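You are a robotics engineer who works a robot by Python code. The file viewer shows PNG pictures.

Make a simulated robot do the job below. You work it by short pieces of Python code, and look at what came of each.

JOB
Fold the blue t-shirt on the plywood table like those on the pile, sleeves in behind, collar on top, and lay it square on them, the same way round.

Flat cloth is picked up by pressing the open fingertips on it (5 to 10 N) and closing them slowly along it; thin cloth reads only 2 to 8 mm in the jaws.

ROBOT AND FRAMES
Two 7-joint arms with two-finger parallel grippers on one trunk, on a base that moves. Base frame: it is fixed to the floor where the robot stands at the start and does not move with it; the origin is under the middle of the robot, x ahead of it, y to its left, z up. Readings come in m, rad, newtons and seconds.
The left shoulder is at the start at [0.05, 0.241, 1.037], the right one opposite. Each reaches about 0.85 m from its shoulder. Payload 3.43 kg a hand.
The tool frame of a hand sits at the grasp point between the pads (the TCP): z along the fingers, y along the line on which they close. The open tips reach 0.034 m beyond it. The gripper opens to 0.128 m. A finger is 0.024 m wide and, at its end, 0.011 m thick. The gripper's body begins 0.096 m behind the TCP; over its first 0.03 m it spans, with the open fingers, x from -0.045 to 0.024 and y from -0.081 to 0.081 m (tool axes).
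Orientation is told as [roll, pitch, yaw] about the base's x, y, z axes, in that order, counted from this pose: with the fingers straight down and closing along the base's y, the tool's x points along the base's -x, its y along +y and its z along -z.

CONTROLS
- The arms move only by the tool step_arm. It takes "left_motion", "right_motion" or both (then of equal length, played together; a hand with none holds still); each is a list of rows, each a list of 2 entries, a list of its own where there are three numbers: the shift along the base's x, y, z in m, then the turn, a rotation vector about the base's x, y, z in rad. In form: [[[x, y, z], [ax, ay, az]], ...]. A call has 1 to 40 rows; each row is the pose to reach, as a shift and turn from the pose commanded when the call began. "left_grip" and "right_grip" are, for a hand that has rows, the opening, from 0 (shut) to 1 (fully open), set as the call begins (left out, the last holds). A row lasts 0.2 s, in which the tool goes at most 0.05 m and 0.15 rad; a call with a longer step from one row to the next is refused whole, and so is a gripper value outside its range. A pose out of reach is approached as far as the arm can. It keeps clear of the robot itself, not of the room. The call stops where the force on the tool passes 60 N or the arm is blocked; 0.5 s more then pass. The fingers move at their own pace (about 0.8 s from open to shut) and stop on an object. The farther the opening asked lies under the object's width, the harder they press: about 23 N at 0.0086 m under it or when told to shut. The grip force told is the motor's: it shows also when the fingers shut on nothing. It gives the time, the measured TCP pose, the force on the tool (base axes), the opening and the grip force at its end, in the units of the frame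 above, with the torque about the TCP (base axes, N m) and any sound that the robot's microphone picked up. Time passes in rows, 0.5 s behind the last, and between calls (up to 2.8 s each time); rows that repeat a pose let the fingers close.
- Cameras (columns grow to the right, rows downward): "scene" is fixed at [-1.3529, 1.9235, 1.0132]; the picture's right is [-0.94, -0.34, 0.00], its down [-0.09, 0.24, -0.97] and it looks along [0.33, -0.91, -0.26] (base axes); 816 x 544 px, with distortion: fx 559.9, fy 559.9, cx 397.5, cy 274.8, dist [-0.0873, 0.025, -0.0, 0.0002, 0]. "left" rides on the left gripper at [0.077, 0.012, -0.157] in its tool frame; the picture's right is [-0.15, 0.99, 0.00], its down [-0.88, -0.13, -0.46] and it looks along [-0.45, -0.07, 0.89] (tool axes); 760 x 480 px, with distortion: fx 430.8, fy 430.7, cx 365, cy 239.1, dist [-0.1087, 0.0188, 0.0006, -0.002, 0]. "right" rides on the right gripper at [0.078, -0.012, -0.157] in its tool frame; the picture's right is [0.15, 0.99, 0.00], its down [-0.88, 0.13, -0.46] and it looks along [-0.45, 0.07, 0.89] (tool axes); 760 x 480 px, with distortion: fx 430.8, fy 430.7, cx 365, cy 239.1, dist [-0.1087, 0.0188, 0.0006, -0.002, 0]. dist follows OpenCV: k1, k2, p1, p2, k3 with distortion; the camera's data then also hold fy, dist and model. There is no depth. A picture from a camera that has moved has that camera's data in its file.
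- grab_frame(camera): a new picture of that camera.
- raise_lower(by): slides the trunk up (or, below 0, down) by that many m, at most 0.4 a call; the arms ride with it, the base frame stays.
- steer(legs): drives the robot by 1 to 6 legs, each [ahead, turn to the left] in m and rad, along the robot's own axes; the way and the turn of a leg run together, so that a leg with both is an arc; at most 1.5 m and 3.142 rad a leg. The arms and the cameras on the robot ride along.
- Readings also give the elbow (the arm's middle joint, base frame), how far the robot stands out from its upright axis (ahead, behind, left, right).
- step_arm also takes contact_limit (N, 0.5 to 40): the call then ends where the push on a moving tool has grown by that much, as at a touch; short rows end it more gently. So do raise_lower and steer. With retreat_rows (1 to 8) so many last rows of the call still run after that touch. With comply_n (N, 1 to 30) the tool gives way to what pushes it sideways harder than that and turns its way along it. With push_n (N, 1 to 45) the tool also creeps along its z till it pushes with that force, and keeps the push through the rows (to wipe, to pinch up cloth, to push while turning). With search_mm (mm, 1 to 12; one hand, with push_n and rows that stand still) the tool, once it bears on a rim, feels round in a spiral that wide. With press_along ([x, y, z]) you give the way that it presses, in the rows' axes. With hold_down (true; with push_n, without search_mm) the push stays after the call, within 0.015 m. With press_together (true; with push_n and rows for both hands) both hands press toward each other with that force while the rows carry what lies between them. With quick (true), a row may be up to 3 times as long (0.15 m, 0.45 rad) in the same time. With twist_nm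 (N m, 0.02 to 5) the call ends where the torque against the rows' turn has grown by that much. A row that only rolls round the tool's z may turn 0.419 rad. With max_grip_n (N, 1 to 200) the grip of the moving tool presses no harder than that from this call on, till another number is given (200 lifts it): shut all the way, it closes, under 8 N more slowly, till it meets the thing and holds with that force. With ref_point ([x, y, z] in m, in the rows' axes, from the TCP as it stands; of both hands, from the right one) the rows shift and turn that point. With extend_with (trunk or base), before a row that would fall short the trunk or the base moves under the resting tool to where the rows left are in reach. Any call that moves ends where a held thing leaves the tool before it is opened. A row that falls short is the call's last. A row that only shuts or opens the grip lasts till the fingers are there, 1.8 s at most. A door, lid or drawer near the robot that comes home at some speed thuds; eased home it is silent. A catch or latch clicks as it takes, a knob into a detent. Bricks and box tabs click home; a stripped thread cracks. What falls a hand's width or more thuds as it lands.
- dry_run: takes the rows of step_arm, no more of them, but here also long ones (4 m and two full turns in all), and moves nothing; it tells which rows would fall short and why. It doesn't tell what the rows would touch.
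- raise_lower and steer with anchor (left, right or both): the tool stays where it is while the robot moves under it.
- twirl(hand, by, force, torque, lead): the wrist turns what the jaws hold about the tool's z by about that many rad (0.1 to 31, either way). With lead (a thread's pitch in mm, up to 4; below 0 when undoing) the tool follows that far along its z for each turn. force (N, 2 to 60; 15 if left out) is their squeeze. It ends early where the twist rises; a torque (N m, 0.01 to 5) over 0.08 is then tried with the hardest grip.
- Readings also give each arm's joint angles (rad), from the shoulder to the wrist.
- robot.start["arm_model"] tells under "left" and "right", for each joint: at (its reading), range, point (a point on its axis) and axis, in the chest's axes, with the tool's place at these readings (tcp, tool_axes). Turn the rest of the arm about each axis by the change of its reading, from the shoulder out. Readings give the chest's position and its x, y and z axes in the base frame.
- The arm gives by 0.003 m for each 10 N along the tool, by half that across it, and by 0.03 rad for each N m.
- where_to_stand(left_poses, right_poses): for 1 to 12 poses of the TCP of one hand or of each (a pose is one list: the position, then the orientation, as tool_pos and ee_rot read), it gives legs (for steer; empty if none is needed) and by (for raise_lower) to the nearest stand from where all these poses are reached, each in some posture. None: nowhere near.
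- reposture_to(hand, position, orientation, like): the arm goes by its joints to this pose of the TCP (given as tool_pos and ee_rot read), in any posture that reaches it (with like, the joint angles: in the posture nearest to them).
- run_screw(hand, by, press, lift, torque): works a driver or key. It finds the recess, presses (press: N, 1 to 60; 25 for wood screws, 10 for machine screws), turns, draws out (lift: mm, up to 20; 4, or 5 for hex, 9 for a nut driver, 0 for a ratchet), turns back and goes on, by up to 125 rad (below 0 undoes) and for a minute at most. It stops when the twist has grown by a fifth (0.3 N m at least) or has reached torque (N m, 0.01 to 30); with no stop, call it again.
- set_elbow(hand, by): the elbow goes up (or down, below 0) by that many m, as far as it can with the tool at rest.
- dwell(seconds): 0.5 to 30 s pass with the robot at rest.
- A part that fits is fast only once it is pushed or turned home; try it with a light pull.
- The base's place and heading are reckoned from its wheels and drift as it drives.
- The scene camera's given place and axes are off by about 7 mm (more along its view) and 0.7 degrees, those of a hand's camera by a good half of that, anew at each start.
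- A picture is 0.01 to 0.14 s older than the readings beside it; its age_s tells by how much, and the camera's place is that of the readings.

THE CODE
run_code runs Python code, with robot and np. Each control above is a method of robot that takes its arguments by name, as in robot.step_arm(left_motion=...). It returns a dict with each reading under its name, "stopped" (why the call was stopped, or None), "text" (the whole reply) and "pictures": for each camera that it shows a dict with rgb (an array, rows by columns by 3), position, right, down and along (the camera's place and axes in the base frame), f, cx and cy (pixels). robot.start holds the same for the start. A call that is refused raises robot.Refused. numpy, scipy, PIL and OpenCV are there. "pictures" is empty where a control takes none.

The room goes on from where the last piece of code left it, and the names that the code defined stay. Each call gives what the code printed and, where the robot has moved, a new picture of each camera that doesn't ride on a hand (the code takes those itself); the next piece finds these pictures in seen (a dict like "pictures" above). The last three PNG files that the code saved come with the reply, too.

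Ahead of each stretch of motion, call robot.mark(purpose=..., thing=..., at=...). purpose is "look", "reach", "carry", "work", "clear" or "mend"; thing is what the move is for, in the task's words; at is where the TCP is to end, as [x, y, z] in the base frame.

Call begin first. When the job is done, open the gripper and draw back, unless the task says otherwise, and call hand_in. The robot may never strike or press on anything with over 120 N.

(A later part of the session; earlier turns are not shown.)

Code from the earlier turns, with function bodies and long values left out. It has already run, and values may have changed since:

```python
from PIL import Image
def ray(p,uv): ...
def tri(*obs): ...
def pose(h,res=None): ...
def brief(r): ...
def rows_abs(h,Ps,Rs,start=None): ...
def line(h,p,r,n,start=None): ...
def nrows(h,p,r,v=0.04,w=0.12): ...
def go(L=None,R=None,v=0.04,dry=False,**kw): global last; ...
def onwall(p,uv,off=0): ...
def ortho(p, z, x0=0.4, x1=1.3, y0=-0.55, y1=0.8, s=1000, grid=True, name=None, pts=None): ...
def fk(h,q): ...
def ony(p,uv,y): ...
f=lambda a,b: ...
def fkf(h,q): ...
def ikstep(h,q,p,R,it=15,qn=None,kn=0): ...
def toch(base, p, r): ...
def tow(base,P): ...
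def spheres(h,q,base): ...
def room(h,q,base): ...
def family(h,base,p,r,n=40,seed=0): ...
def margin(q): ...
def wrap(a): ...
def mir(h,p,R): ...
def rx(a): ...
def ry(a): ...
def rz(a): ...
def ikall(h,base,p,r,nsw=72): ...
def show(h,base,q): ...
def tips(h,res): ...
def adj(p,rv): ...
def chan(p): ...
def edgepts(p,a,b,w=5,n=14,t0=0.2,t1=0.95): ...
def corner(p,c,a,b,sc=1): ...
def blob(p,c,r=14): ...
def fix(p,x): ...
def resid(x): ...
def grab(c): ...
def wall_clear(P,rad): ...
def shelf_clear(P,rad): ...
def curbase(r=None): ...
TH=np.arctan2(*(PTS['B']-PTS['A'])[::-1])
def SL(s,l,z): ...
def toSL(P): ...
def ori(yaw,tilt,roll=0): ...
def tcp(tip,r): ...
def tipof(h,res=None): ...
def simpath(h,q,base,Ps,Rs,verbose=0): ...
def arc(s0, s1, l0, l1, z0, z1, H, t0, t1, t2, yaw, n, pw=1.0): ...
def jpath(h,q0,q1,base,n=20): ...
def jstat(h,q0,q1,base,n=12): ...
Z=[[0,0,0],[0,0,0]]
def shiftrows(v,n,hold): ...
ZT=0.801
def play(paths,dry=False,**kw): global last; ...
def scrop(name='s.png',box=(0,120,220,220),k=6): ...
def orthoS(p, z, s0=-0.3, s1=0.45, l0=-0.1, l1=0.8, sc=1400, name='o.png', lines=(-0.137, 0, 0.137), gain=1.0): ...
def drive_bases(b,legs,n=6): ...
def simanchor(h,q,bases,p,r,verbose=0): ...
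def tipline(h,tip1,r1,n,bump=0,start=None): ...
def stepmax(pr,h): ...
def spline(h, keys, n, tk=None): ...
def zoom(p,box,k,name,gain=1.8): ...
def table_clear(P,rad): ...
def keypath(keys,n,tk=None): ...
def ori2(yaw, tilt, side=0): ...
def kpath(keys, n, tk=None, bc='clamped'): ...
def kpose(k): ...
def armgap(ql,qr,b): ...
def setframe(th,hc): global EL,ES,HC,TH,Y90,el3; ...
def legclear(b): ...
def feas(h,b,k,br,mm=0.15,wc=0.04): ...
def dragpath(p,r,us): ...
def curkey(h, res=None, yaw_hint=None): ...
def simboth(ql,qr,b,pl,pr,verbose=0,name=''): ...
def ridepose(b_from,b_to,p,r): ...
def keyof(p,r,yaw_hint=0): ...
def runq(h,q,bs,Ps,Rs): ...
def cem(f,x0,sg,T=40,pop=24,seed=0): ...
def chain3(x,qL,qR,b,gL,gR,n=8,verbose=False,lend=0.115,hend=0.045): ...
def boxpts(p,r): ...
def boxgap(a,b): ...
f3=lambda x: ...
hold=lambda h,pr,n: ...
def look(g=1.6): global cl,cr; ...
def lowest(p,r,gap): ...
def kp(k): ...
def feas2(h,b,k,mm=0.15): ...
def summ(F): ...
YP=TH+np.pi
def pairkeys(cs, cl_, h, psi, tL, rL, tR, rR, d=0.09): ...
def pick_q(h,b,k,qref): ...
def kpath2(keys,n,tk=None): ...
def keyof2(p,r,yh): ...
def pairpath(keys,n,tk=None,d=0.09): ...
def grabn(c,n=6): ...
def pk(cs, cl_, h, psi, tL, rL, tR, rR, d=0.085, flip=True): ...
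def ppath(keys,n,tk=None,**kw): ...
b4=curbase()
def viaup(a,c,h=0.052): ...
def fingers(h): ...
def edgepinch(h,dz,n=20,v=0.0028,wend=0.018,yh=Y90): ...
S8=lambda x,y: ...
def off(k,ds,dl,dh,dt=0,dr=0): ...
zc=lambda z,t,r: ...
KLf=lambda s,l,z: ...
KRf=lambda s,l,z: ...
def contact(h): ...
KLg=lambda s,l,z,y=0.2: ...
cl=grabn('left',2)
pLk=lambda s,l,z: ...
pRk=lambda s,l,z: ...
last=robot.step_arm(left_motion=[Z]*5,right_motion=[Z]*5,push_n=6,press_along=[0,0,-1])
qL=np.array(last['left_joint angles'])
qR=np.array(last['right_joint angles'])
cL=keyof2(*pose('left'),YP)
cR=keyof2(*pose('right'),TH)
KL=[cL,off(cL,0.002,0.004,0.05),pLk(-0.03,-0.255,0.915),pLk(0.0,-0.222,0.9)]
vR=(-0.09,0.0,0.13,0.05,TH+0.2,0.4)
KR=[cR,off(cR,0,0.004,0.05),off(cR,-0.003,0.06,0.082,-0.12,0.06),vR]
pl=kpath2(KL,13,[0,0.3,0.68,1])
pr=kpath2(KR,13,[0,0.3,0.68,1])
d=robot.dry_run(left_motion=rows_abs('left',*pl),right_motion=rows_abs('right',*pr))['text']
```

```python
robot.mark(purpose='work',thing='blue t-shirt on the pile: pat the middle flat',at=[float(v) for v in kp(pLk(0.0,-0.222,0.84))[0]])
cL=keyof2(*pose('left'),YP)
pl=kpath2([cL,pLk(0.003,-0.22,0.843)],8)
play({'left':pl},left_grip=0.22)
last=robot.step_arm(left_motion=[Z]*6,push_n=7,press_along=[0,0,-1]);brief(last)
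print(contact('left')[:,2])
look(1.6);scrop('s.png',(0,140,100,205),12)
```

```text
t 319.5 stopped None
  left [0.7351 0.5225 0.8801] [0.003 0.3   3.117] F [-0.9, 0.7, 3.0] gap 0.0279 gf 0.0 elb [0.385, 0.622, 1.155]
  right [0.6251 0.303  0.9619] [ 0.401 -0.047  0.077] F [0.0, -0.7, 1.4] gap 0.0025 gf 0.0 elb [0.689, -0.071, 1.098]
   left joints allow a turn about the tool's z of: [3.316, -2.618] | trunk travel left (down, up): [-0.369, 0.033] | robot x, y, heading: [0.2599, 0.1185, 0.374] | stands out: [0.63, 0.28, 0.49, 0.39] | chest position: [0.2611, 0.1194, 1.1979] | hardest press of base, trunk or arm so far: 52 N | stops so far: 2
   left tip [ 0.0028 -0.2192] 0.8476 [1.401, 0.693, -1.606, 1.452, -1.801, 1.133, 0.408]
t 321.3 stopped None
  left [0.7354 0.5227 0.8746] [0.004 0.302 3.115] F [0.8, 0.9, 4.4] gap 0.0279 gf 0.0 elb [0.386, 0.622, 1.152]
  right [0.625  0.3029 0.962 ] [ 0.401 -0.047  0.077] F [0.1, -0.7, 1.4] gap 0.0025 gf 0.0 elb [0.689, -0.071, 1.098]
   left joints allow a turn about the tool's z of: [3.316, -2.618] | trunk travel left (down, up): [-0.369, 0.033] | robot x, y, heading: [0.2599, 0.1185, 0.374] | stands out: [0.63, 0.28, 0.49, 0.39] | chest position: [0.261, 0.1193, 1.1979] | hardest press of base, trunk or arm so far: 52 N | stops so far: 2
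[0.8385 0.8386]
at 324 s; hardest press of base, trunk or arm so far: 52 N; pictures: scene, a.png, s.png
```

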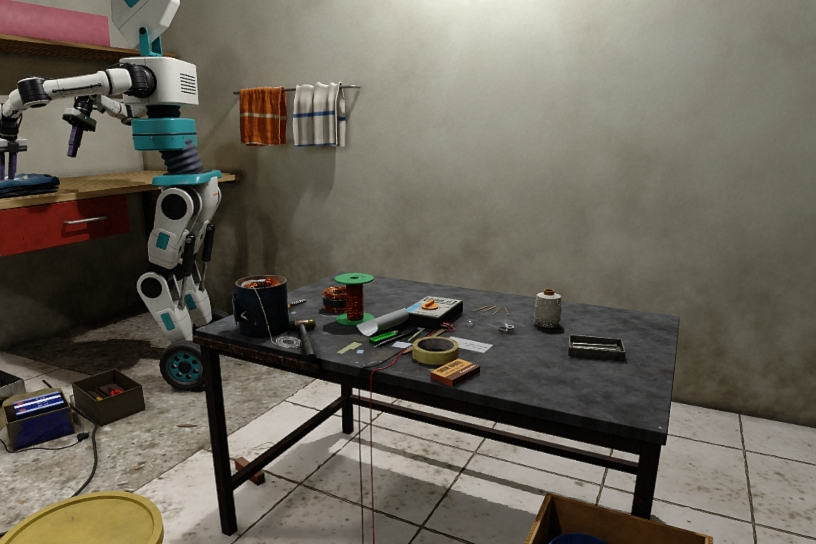

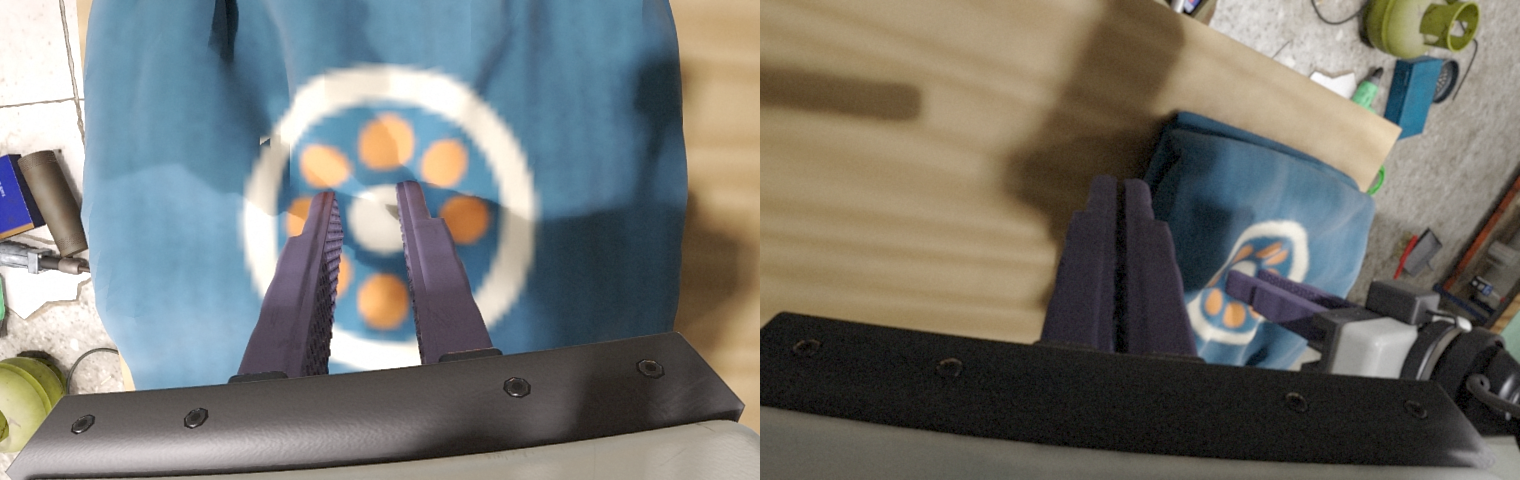

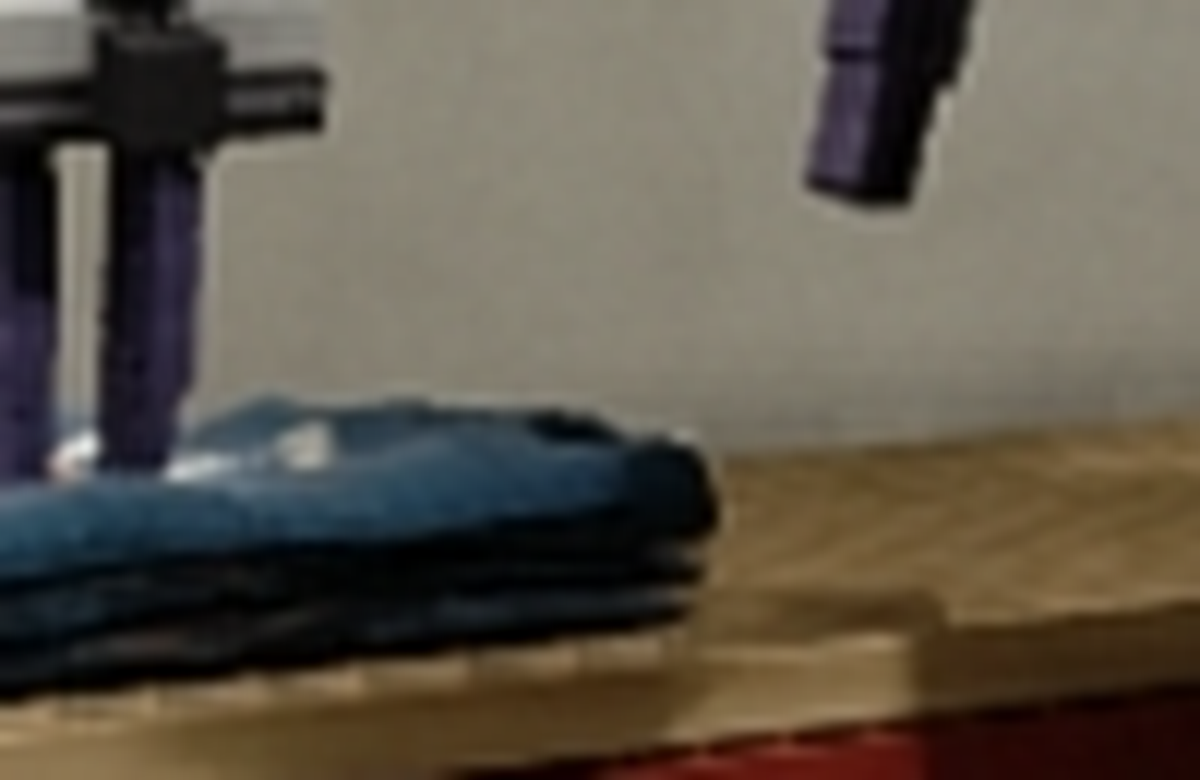

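```python
qL=np.array(last['left_joint angles']);qR=np.array(last['right_joint angles'])
cL=keyof2(*pose('left'),YP);cR=keyof2(*pose('right'),TH)
pR2=lambda s,l,z:(s,l,zc(z,0.4,0.2),0.4,TH+0.45,0.2)
KL=[cL,off(cL,0,-0.006,0.048),pLk(-0.005,-0.312,0.895),pLk(-0.006,-0.323,0.838)];KR=[cR,(-0.06,-0.04,0.122,0.17,TH+0.28,0.33),pR2(-0.008,-0.104,0.895),pR2(-0.005,-0.11,0.838)]
pl=kpath2(KL,16,[0,0.26,0.66,1]);pr=kpath2(KR,16,[0,0.28,0.66,1])
simboth(qL,qR,b4,pl,pr,name='pat3',verbose=16);print(stepmax(pl,'left'),stepmax(pr,'right'),min(boxgap((p,r),(p2,r2)) for p,r,p2,r2 in zip(*pl,*pr)))
print([tuple(float(v) for v in np.round(np.array(keyof2(p,r,YP))[[1,2]],3)) for p,r in zip(*pl)])
d=robot.dry_run(left_motion=rows_abs('left',*pl),right_motion=rows_abs('right',*pr))['text'];print(d)
if 'every row' in d:
    robot.mark(purpose='work',thing='blue t-shirt on the pile: pat the side edges flat',at=[float(v) for v in pr[0][-1]])
    play({'left':pl,'right':pr})
    last=robot.step_arm(left_motion=[Z]*6,right_motion=[Z]*6,push_n=7,press_along=[0,0,-1]);brief(last)
    print(contact('left')[:,2],contact('right')[:,2])
    look(1.5);scrop('s.png',(0,140,100,205),12)
```

```text
== pat3 steps [(np.float64(0.016), 0.001), (np.float64(0.016), 0.059)]
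left maxerr 0.0000 minmargin 0.76 wall 0.715 shelf 0.293 table 0.103
     [ 1.4   0.68 -1.6   1.44 -1.8   1.13  0.4 ] [0.    0.876 0.715 0.345 0.108] [0.38 0.62 1.15]
     [ 1.38  0.73 -1.56  1.16 -1.67  1.11  0.04] [0.    0.902 0.715 0.355 0.103] [0.37 0.63 1.15]
right maxerr 0.0000 minmargin 0.43 wall 0.297 shelf 0.249 table 0.102
     [ 1.21  0.36 -1.26  1.94  1.18 -1.48  1.76] [0.    0.529 0.297 0.263 0.189] [ 0.69 -0.07  1.1 ]
     [ 1.25  0.03 -1.52  1.37  0.89 -1.28  1.4 ] [0.    0.429 0.297 0.283 0.102] [0.67 0.03 1.1 ]
   armgap (np.float64(0.066), (8, 8)) at 5 q6R -1.48 q2 0.68 0.03
(np.float64(0.016), 0.001) (np.float64(0.016), 0.059) 0.0595
[(-0.219, 0.046), (-0.218, 0.057), (-0.22, 0.072), (-0.224, 0.087), (-0.233, 0.099), (-0.246, 0.107), (-0.262, 0.112), (-0.278, 0.113), (-0.293, 0.11), (-0.306, 0.103), (-0.316, 0.093), (-0.321, 0.079), (-0.324, 0.066), (-0.324, 0.053), (-0.323, 0.044), (-0.323, 0.041)]
every row is in reach
t 327.1 stopped None
  left [0.7397 0.6266 0.8735] [-0.003  0.297  3.122] F [-1.3, 2.8, 2.7] gap 0.0279 gf 0.0 elb [0.374, 0.628, 1.148]
  right [0.7134 0.4043 0.8756] [ 0.201 -0.405  0.321] F [0.8, -0.7, 1.6] gap 0.0025 gf 0.1 elb [0.665, 0.032, 1.099]
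   left joints allow a turn about the tool's z of: [2.967, -2.967] | right joints allow a turn about the tool's z of: [2.094, -4.538] | trunk travel left (down, up): [-0.369, 0.033] | robot x, y, heading: [0.2599, 0.1185, 0.374] | stands out: [0.67, 0.28, 0.49, 0.3] | chest position: [0.2611, 0.1194, 1.1974] | hardest press of base, trunk or arm so far: 52 N | stops so far: 2
   left tip [-0.0057 -0.3233] 0.841 [1.365, 0.73, -1.539, 1.164, -1.689, 1.117, 0.056]
   right tip [-0.0051 -0.1101] 0.845 [1.246, 0.023, -1.511, 1.37, 0.876, -1.288, 1.403]
t 329.1 stopped None
  left [0.7393 0.6263 0.867 ] [-0.004  0.298  3.122] F [0.1, 0.5, 4.3] gap 0.0279 gf 0.0 elb [0.374, 0.627, 1.145]
  right [0.7139 0.4039 0.8668] [ 0.201 -0.405  0.321] F [2.0, -0.2, 3.2] gap 0.0025 gf 0.0 elb [0.663, 0.031, 1.095]
   left joints allow a turn about the tool's z of: [2.967, -2.967] | right joints allow a turn about the tool's z of: [2.094, -4.538] | trunk travel left (down, up): [-0.369, 0.033] | robot x, y, heading: [0.2599, 0.1185, 0.374] | stands out: [0.67, 0.28, 0.49, 0.3] | chest position: [0.2608, 0.1191, 1.1974] | hardest press of base, trunk or arm so far: 52 N | stops so far: 2
[0.8309 0.831 ] [0.8292 0.8337]
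at 331 s; hardest press of base, trunk or arm so far: 52 N; pictures: scene, a.png, s.png
```

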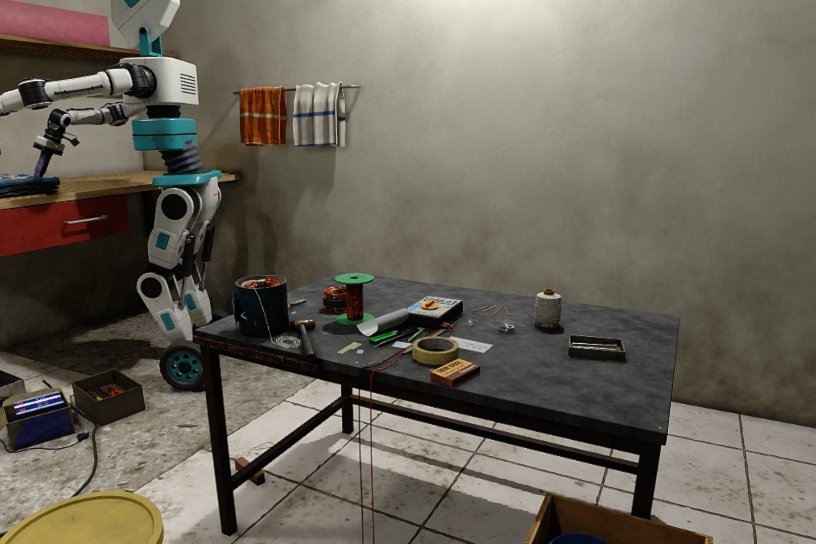

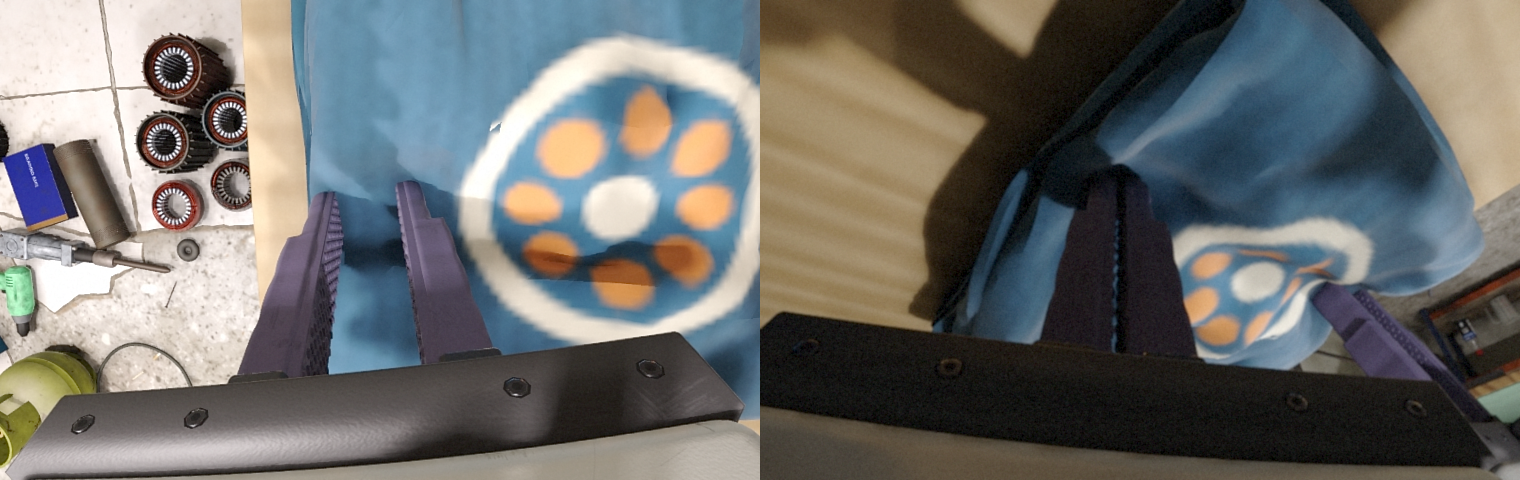

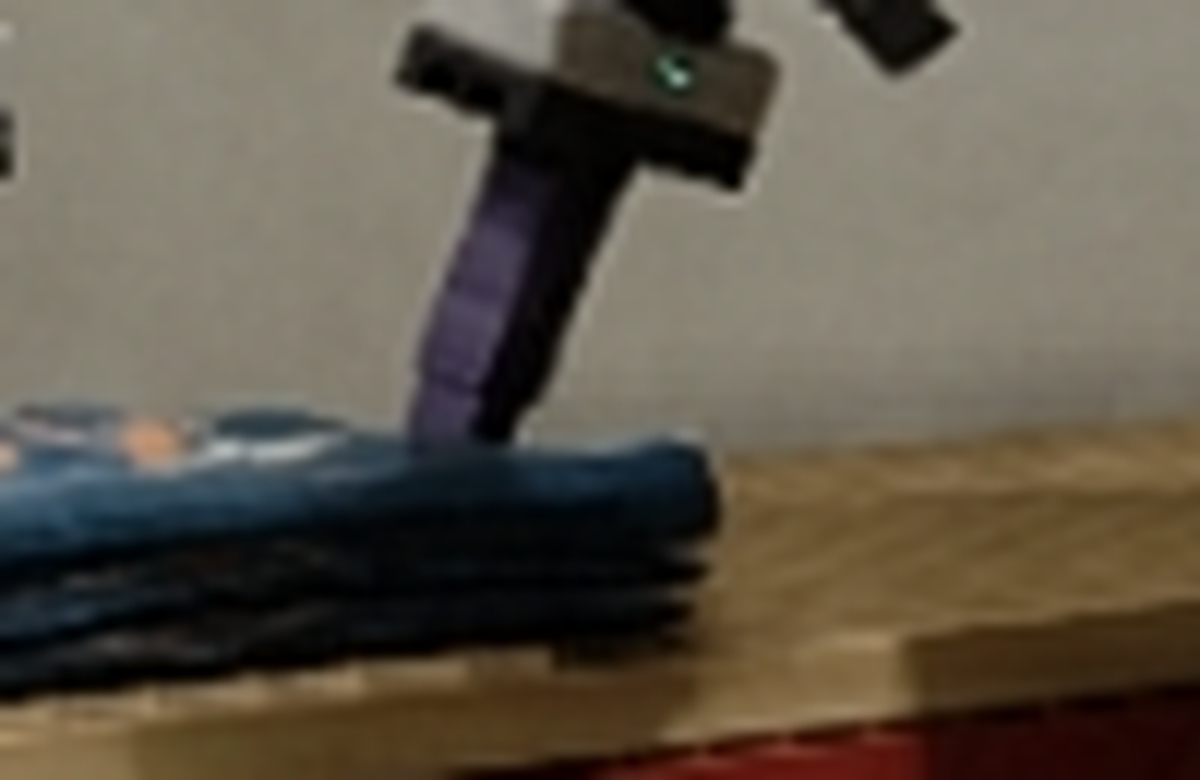

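```python
print(brief(last) if callable(brief) else None)
cL=keyof2(*pose('left'),YP); cR=keyof2(*pose('right'),TH)
print(cL,cR)
```

```text
t 329.1 stopped None
  left [0.7393 0.6263 0.867 ] [-0.004  0.298  3.122] F [0.1, 0.5, 4.3] gap 0.0279 gf 0.0 elb [0.374, 0.627, 1.145]
  right [0.7139 0.4039 0.8668] [ 0.201 -0.405  0.321] F [2.0, -0.2, 3.2] gap 0.0025 gf 0.0 elb [0.663, 0.031, 1.095]
   left joints allow a turn about the tool's z of: [2.967, -2.967] | right joints allow a turn about the tool's z of: [2.094, -4.538] | trunk travel left (down, up): [-0.369, 0.033] | robot x, y, heading: [0.2599, 0.1185, 0.374] | stands out: [0.67, 0.28, 0.49, 0.3] | chest position: [0.2608, 0.1191, 1.1974] | hardest press of base, trunk or arm so far: 52 N | stops so far: 2
None
(np.float64(-0.006034678807606392), np.float64(-0.3230082457995445), np.float64(0.033498788983354455), np.float64(-0.29800000000000004), np.float64(3.122), np.float64(-0.0040000000000000036)) (np.float64(-0.004507005394660937), np.float64(-0.10977770763801525), np.float64(0.035179651229246156), np.float64(0.405), np.float64(0.3210000000000002), np.float64(0.20099999999999998))
at 331 s; hardest press of base, trunk or arm so far: 52 N; pictures: none, as the robot has not moved
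```

```python
print(ZT,YP,TH)
vL=(0.0,-0.29,0.27,-0.45,YP,0.05); vR=(-0.09,-0.01,0.17,0.05,TH+0.1,0.3)
def mix(a,b,u): return tuple(np.array(a)*(1-u)+np.array(b)*u)
kL=[cL,off(cL,0,0,0.045),tuple(np.array(mix(cL,vL,0.55))+[0,0,0.03,0,0,0]),vL]
kR=[cR,off(cR,0,0,0.045),tuple(np.array(mix(cR,vR,0.5))+[0,0,0.04,0,0,0]),vR]
pl=kpath2(kL,14);pr=kpath2(kR,14)
print(stepmax(pl,'left'),stepmax(pr,'right'))
qL=np.array(last['left_joint angles']);qR=np.array(last['right_joint angles'])
simboth(qL,qR,b4,pl,pr,name='lift')
for P,R in zip(*pl): print(np.round(P,3),end=' ')
print()
for P,R in zip(*pr): print(np.round(P,3),end=' ')
play({'left':pl,'right':pr},dry=True)
```

```text
0.801 3.016592653589793 -0.125
(np.float64(0.027), 0.03) (np.float64(0.022), 0.074)
== lift steps [(np.float64(0.027), 0.03), (np.float64(0.022), 0.074)]
left maxerr 0.0000 minmargin 0.60 wall 0.715 shelf 0.220 table 0.098
right maxerr 0.0000 minmargin 0.33 wall 0.297 shelf 0.244 table 0.096
   armgap (np.float64(0.087), (8, 8)) at 2 q6R -1.68 q2 0.72 0.02
[0.739 0.627 0.869] [0.739 0.627 0.875] [0.739 0.627 0.886] [0.739 0.627 0.9  ] [0.739 0.626 0.919] [0.739 0.623 0.941] [0.739 0.62  0.965] [0.738 0.616 0.991] [0.738 0.611 1.017] [0.738 0.607 1.043] [0.737 0.603 1.066] [0.737 0.599 1.084] [0.737 0.597 1.097] [0.737 0.596 1.102] 
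[0.715 0.405 0.87 ] [0.716 0.406 0.877] [0.717 0.406 0.889] [0.716 0.406 0.902] [0.712 0.403 0.917] [0.706 0.396 0.931] [0.697 0.388 0.946] [0.686 0.377 0.96 ] [0.674 0.365 0.972] [0.661 0.352 0.983] [0.647 0.339 0.991] [0.636 0.327 0.998] [0.628 0.319 1.002] [0.625 0.316 1.003] every row is in reach
at 331 s; hardest press of base, trunk or arm so far: 52 N; pictures: scene
```

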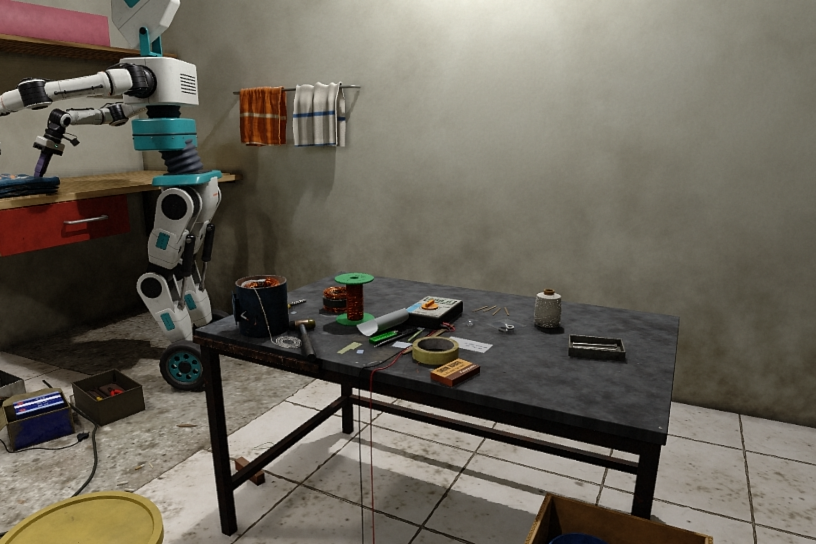

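```python
robot.mark(purpose='clear',thing='blue t-shirt on the pile',at=[float(x) for x in pl[0][-1]])
play({'left':(pl[0][:5],pl[1][:5]),'right':(pr[0][:5],pr[1][:5])})
play({'left':(pl[0][5:],pl[1][5:]),'right':(pr[0][5:],pr[1][5:])},left_grip=1.0,right_grip=1.0)
look(1.6)
orthoS(cl,0.84,s0=-0.2,s1=0.3,l0=-0.45,l1=0.0,sc=1600,name='o.png')
scrop('s.png',(0,140,100,205),12)
```

```text
t 332.8 stopped None
  left [0.7385 0.6262 0.9166] [0.002 0.307 3.115] F [-1.1, 1.5, 0.3] gap 0.0281 gf 0.1 elb [0.368, 0.634, 1.165]
  right [0.7126 0.4028 0.9157] [ 0.199 -0.396  0.319] F [1.8, 0.0, -0.5] gap 0.0025 gf 0.2 elb [0.67, 0.031, 1.116]
   left joints allow a turn about the tool's z of: [2.967, -2.967] | right joints allow a turn about the tool's z of: [2.094, -4.538] | trunk travel left (down, up): [-0.369, 0.033] | robot x, y, heading: [0.2599, 0.1185, 0.374] | stands out: [0.67, 0.28, 0.5, 0.3] | chest position: [0.2611, 0.1196, 1.1973] | hardest press of base, trunk or arm so far: 52 N | stops so far: 2
   left tip [-0.0065 -0.3226] 0.8842 [1.429, 0.764, -1.511, 1.22, -1.67, 1.192, 0.065]
   right tip [-0.0059 -0.1083] 0.885 [1.297, 0.03, -1.45, 1.412, 0.927, -1.372, 1.391]
t 335.3 stopped None
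  left [0.7371 0.5967 1.1021] [0.047 0.442 3.025] F [0.6, 0.6, 1.0] gap 0.1281 gf 0.0 elb [0.352, 0.642, 1.226]
  right [0.6249 0.3164 1.0036] [ 0.3   -0.054 -0.023] F [2.1, 0.1, 1.0] gap 0.1279 gf 0.1 elb [0.69, -0.023, 1.122]
   left joints allow a turn about the tool's z of: [2.967, -2.967] | right joints allow a turn about the tool's z of: [1.222, -4.887] | trunk travel left (down, up): [-0.369, 0.033] | robot x, y, heading: [0.2599, 0.1185, 0.374] | stands out: [0.67, 0.28, 0.52, 0.35] | chest position: [0.2613, 0.1196, 1.1972] | hardest press of base, trunk or arm so far: 52 N | stops so far: 2
   left tip [ 0.0001 -0.2907] 1.0714 [1.679, 0.82, -1.356, 1.332, -1.534, 1.429, 0.026]
   right tip [-0.0901 -0.0103] 0.9712 [1.299, 0.211, -1.189, 1.85, 1.23, -1.684, 1.901]
at 335 s; hardest press of base, trunk or arm so far: 52 N; pictures: scene, a.png, o.png, s.png
```

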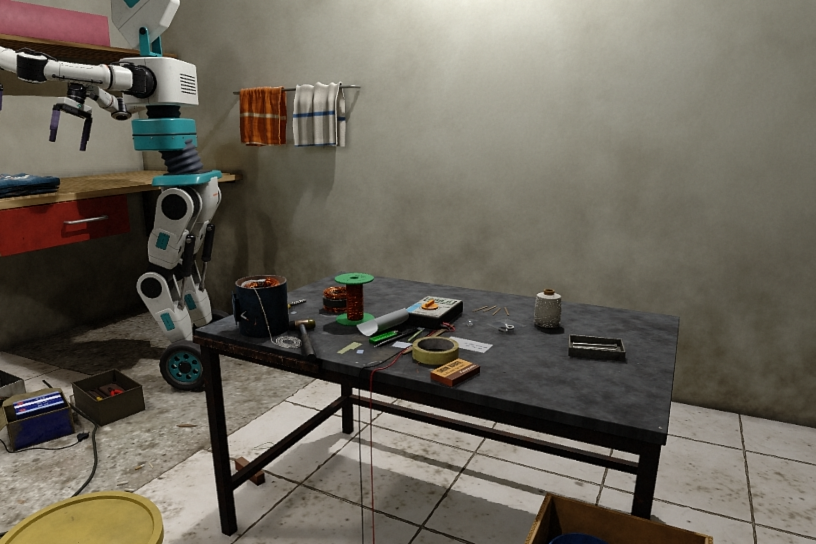

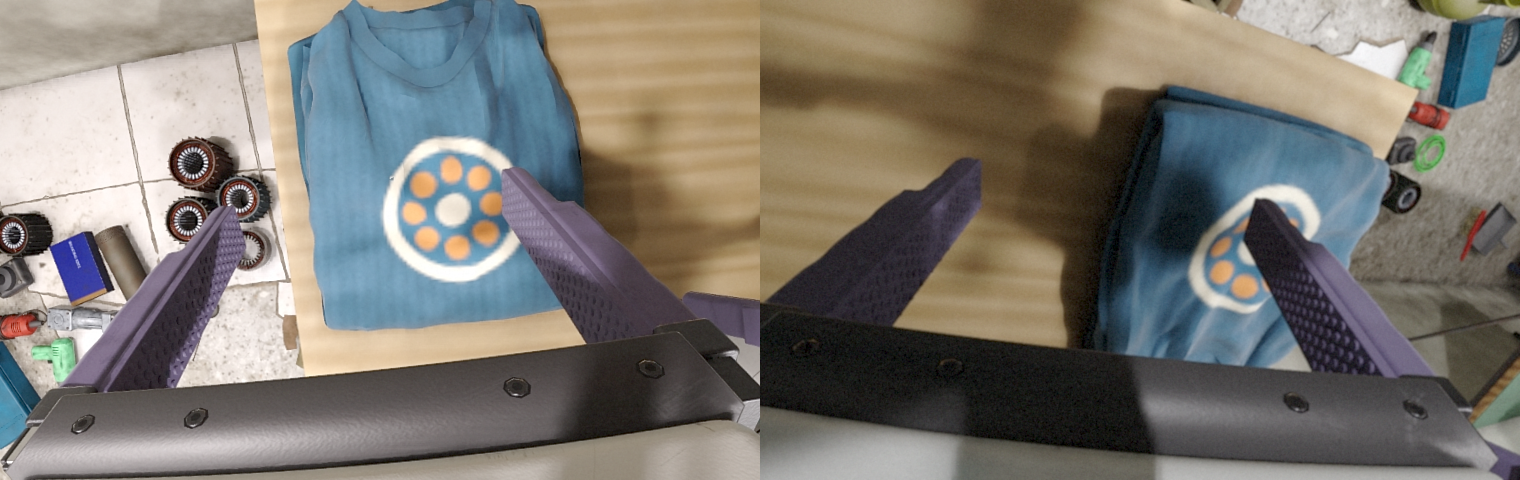

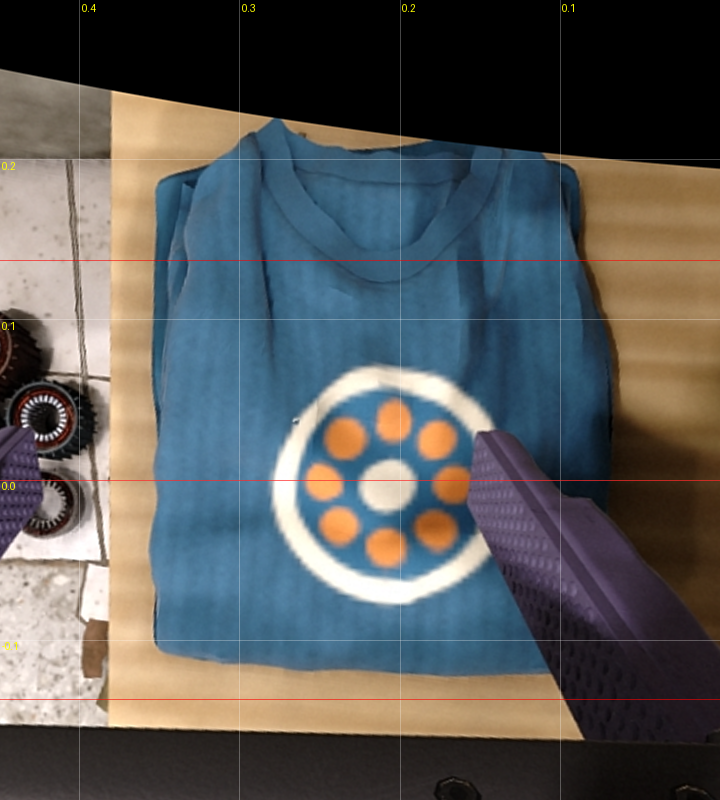

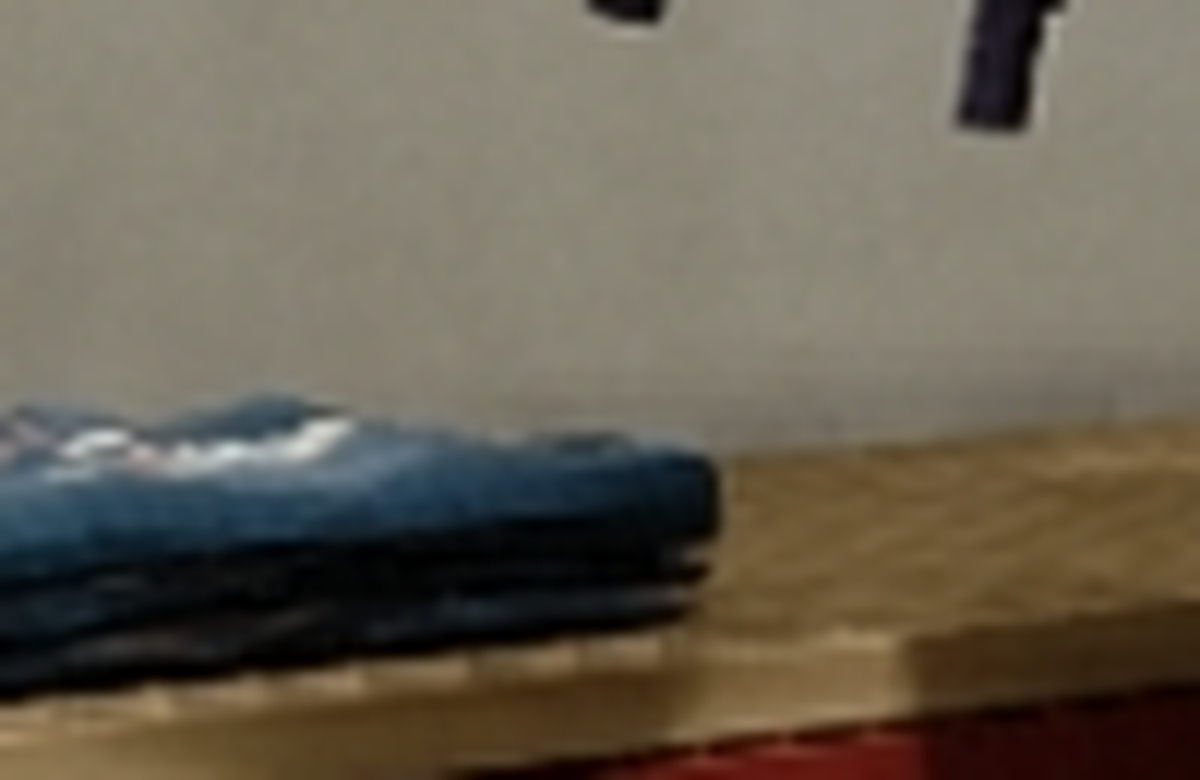

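```python
CL=grabn('left',6);CR=grabn('right',8);SC=grabn('scene',8)
zoom(CL,(260,0,620,360),3,'l.png',1.6)
zoom(CR,(300,60,660,400),3,'r.png',2.2)
zoom(SC,(0,160,80,205),15,'s.png',1.8)
for uv in [(22.5,173.2),(2,174.2),(12,175.3),(35,175.5),(48,176.3),(58,178)]:
    o,d=ray(SC,uv);d=d[0]
    out=[]
    for lt in (-0.33,-0.29,-0.22,-0.16,-0.11):
        ts=np.linspace(1.5,3.5,4001);P=o+ts[:,None]*d;sl=toSL(P);i=np.argmin(abs(sl[:,1]-lt));out.append((lt,round(sl[i,0],3),round(P[i,2],3)))
    print(uv,[(a,float(b),float(c)) for a,b,c in out])
```

```text
Traceback (most recent call last):
  File "code152", line 2, in <module>
    CL=grabn('left',6);CR=grabn('right',8);SC=grabn('scene',8)
                                              ~~~~~^^^^^^^^^^^
  File "code117", line 4, in grabn
    ps=[grab(c) for _ in range(n)];p=dict(ps[-1]);p['rgb']=np.mean([np.asarray(x['rgb'],float) for x in ps],axis=0).astype(np.uint8);return p
        ~~~~^^^
  File "code19", line 27, in grab
    def grab(c): return fix(robot.grab_frame(camera=c)['pictures'][c],CAL[c])
                                                                      ~~~^^^
KeyError: 'scene'
at 335 s; hardest press of base, trunk or arm so far: 52 N; pictures: none, as the robot has not moved
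```

```python
ps=[robot.grab_frame(camera='scene')['pictures']['scene'] for _ in range(8)]
SC=dict(ps[-1]);SC['rgb']=np.mean([np.asarray(x['rgb'],float) for x in ps],axis=0).astype(np.uint8)
zoom(CL,(260,0,620,360),3,'l.png',1.6)
zoom(CR,(300,60,660,400),3,'r.png',2.2)
zoom(SC,(0,160,80,205),15,'s.png',1.8)
for uv in [(22.5,173.2),(2,174.2),(12,175.3),(35,175.5),(48,176.3),(58,178),(58,192.5)]:
    o,d=ray(SC,uv);d=d[0]
    out=[]
    for lt in (-0.35,-0.29,-0.22,-0.16,-0.09):
        ts=np.linspace(1.0,3.5,5001);P=o+ts[:,None]*d;sl=toSL(P);i=np.argmin(abs(sl[:,1]-lt));out.append((lt,round(sl[i,0],3),round(P[i,2],3)))
    print(uv,[(a,float(b),float(c)) for a,b,c in out])
```

```text
(22.5, 173.2) [(-0.35, -0.419, 0.881), (-0.29, -0.309, 0.873), (-0.22, -0.18, 0.863), (-0.16, -0.07, 0.856), (-0.09, 0.059, 0.846)]
(2, 174.2) [(-0.35, -0.295, 0.874), (-0.29, -0.177, 0.866), (-0.22, -0.04, 0.856), (-0.16, 0.078, 0.848), (-0.09, 0.215, 0.838)]
(12, 175.3) [(-0.35, -0.355, 0.872), (-0.29, -0.241, 0.864), (-0.22, -0.108, 0.854), (-0.16, 0.006, 0.846), (-0.09, 0.14, 0.836)]
(35, 175.5) [(-0.35, -0.488, 0.875), (-0.29, -0.382, 0.867), (-0.22, -0.258, 0.857), (-0.16, -0.152, 0.849), (-0.09, -0.028, 0.84)]
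(48, 176.3) [(-0.35, -0.558, 0.875), (-0.29, -0.456, 0.867), (-0.22, -0.337, 0.857), (-0.16, -0.235, 0.849), (-0.09, -0.116, 0.839)]
(58, 178) [(-0.35, -0.609, 0.871), (-0.29, -0.51, 0.863), (-0.22, -0.395, 0.853), (-0.16, -0.296, 0.844), (-0.09, -0.181, 0.834)]
(58, 192.5) [(-0.35, -0.599, 0.828), (-0.29, -0.499, 0.816), (-0.22, -0.383, 0.803), (-0.16, -0.284, 0.792), (-0.09, -0.167, 0.779)]
at 335 s; hardest press of base, trunk or arm so far: 52 N; pictures: l.png, r.png, s.png
```

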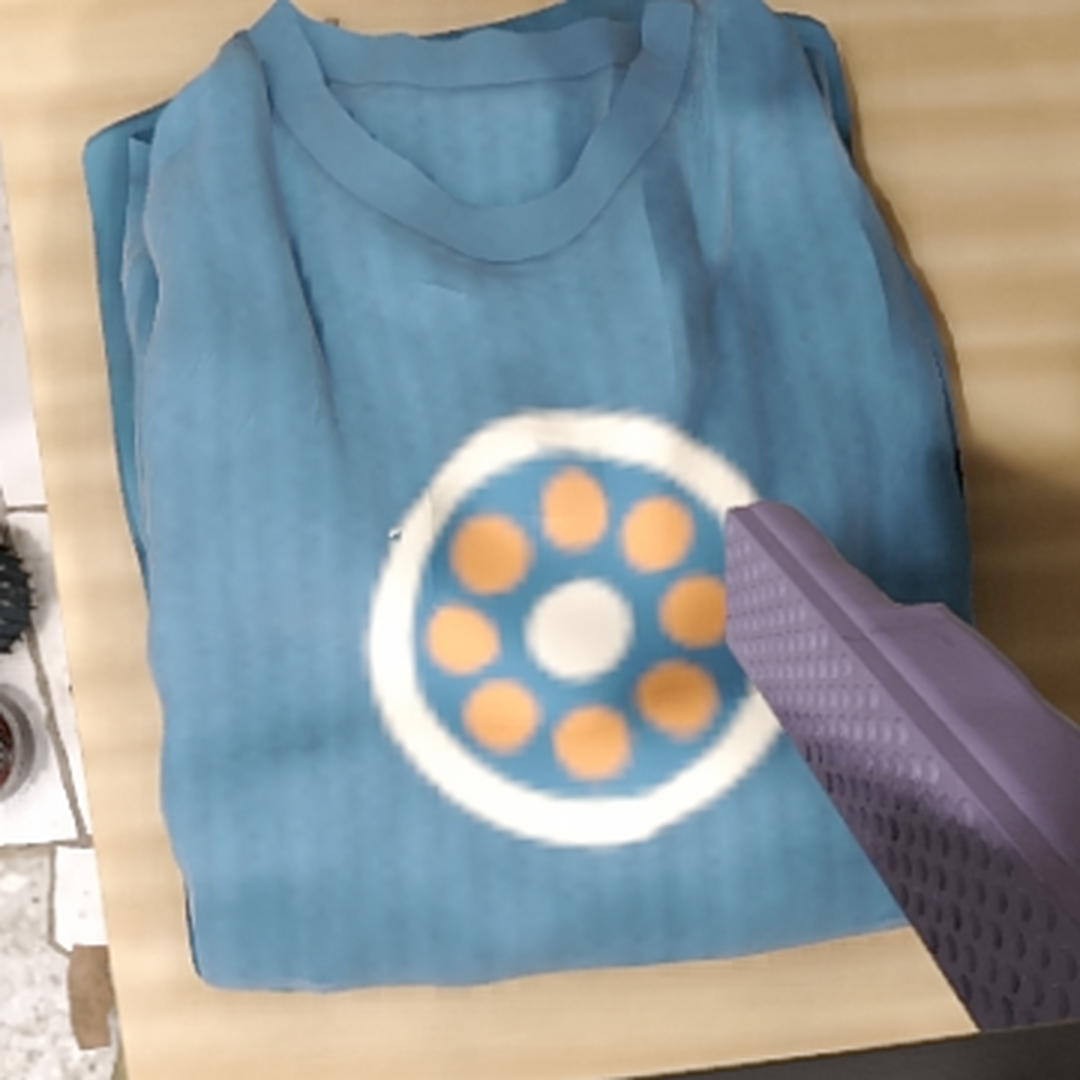

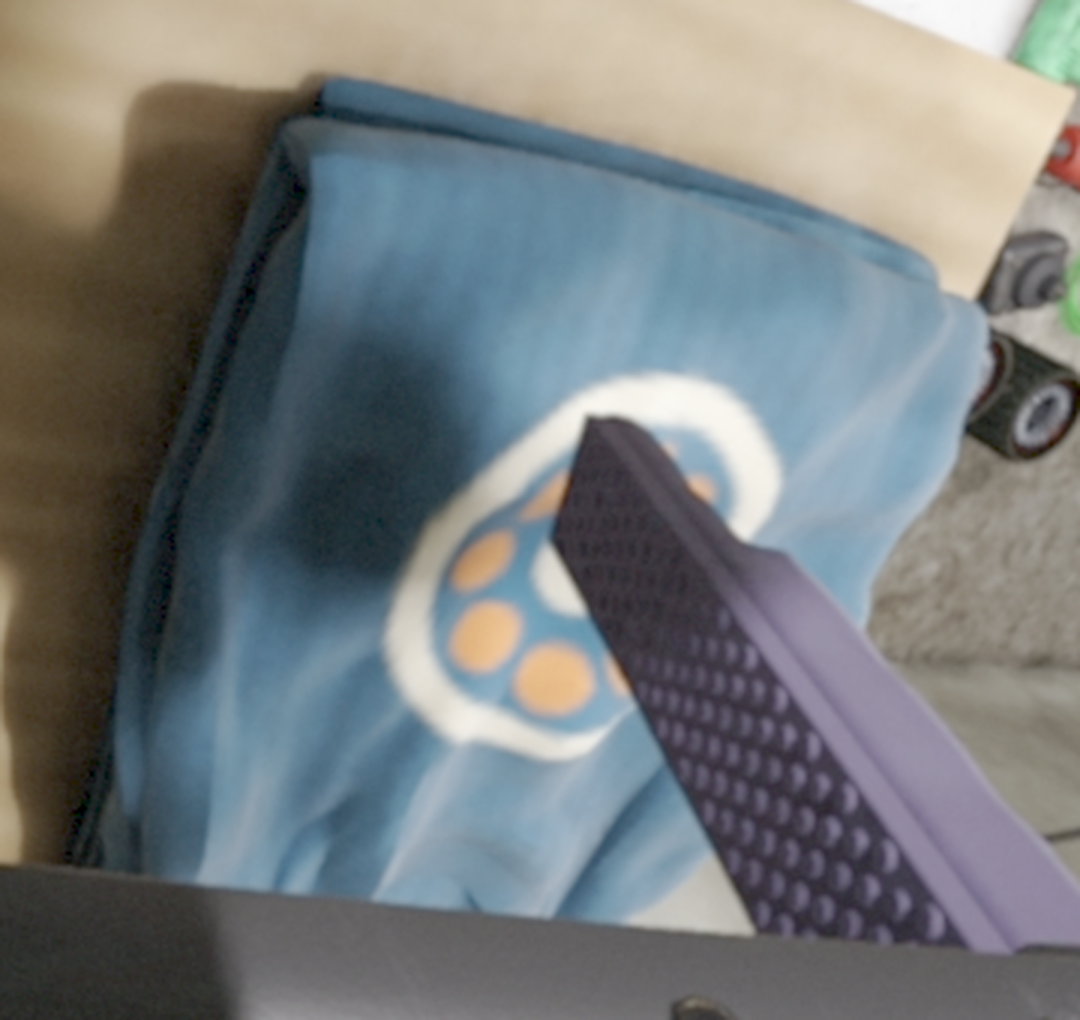

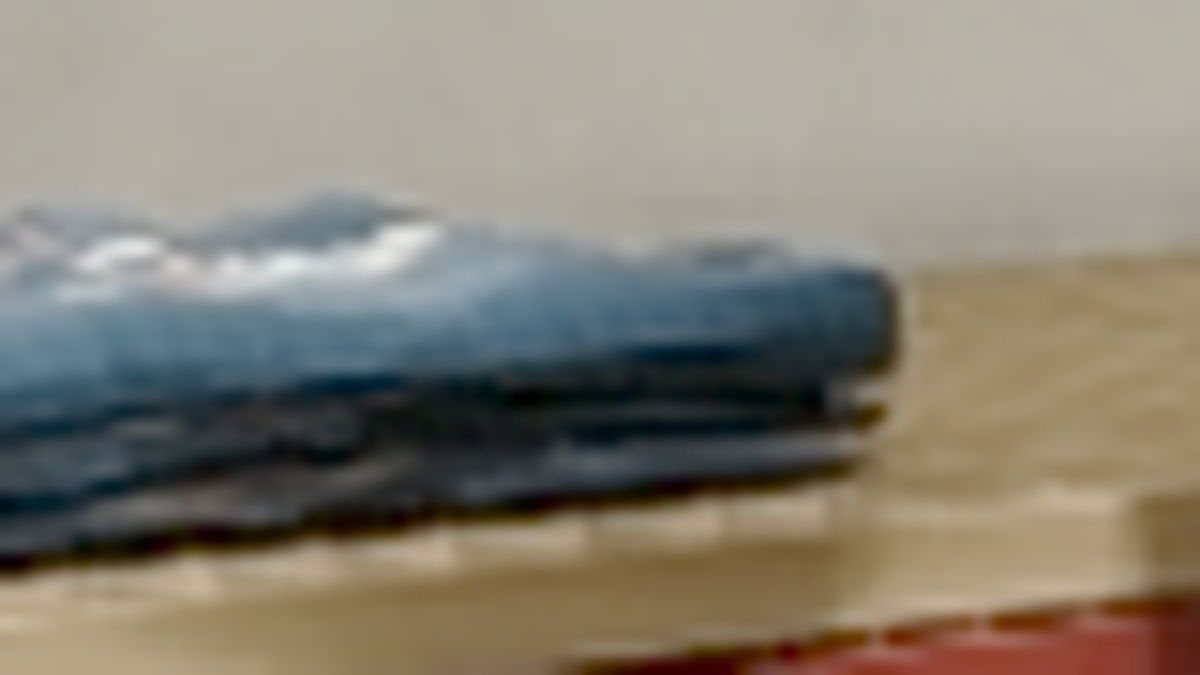

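```python
def Lp(x,y): return (260+x/3-0.33,y/3-0.33)
def Rp(x,y): return (300+x/3-0.33,60+y/3-0.33)
prs={'dot top':((574,510),(553,680)),'dot top-right':((658,533),(485,637)),'dot right':((695,612),(483,560))}
for k,(a,b) in prs.items():
    X,e=tri((CL,Lp(*a)),(CR,Rp(*b)));print(k,toSL(X)[0].round(3),round(X[2],3),e)
# plane sweep views
for z in (0.84,0.86):
    orthoS(CR,z,s0=-0.16,s1=0.24,l0=-0.40,l1=-0.04,sc=1600,name='r%d.png'%(z*100))
    orthoS(CL,z,s0=-0.16,s1=0.24,l0=-0.40,l1=-0.04,sc=1600,name='l%d.png'%(z*100))
ims=[np.asarray(Image.open(n).convert('RGB')) for n in ('l84.png','r84.png','l86.png','r86.png')]
g=lambda a:(255*(a/255.)**(1/1.5)).astype(np.uint8)
Image.fromarray(np.vstack([np.hstack([ims[0],g(ims[1])]),np.hstack([ims[2],g(ims[3])])])).save('cmp.png')
```

```text
dot top [ 0.034 -0.209] 0.864 [0.0006, 0.0006]
dot top-right [ 0.023 -0.181] 0.857 [0.0008, 0.0008]
dot right [-0.004 -0.171] 0.853 [0.0002, 0.0002]
at 335 s; hardest press of base, trunk or arm so far: 52 N; pictures: r86.png, l86.png, cmp.png
```

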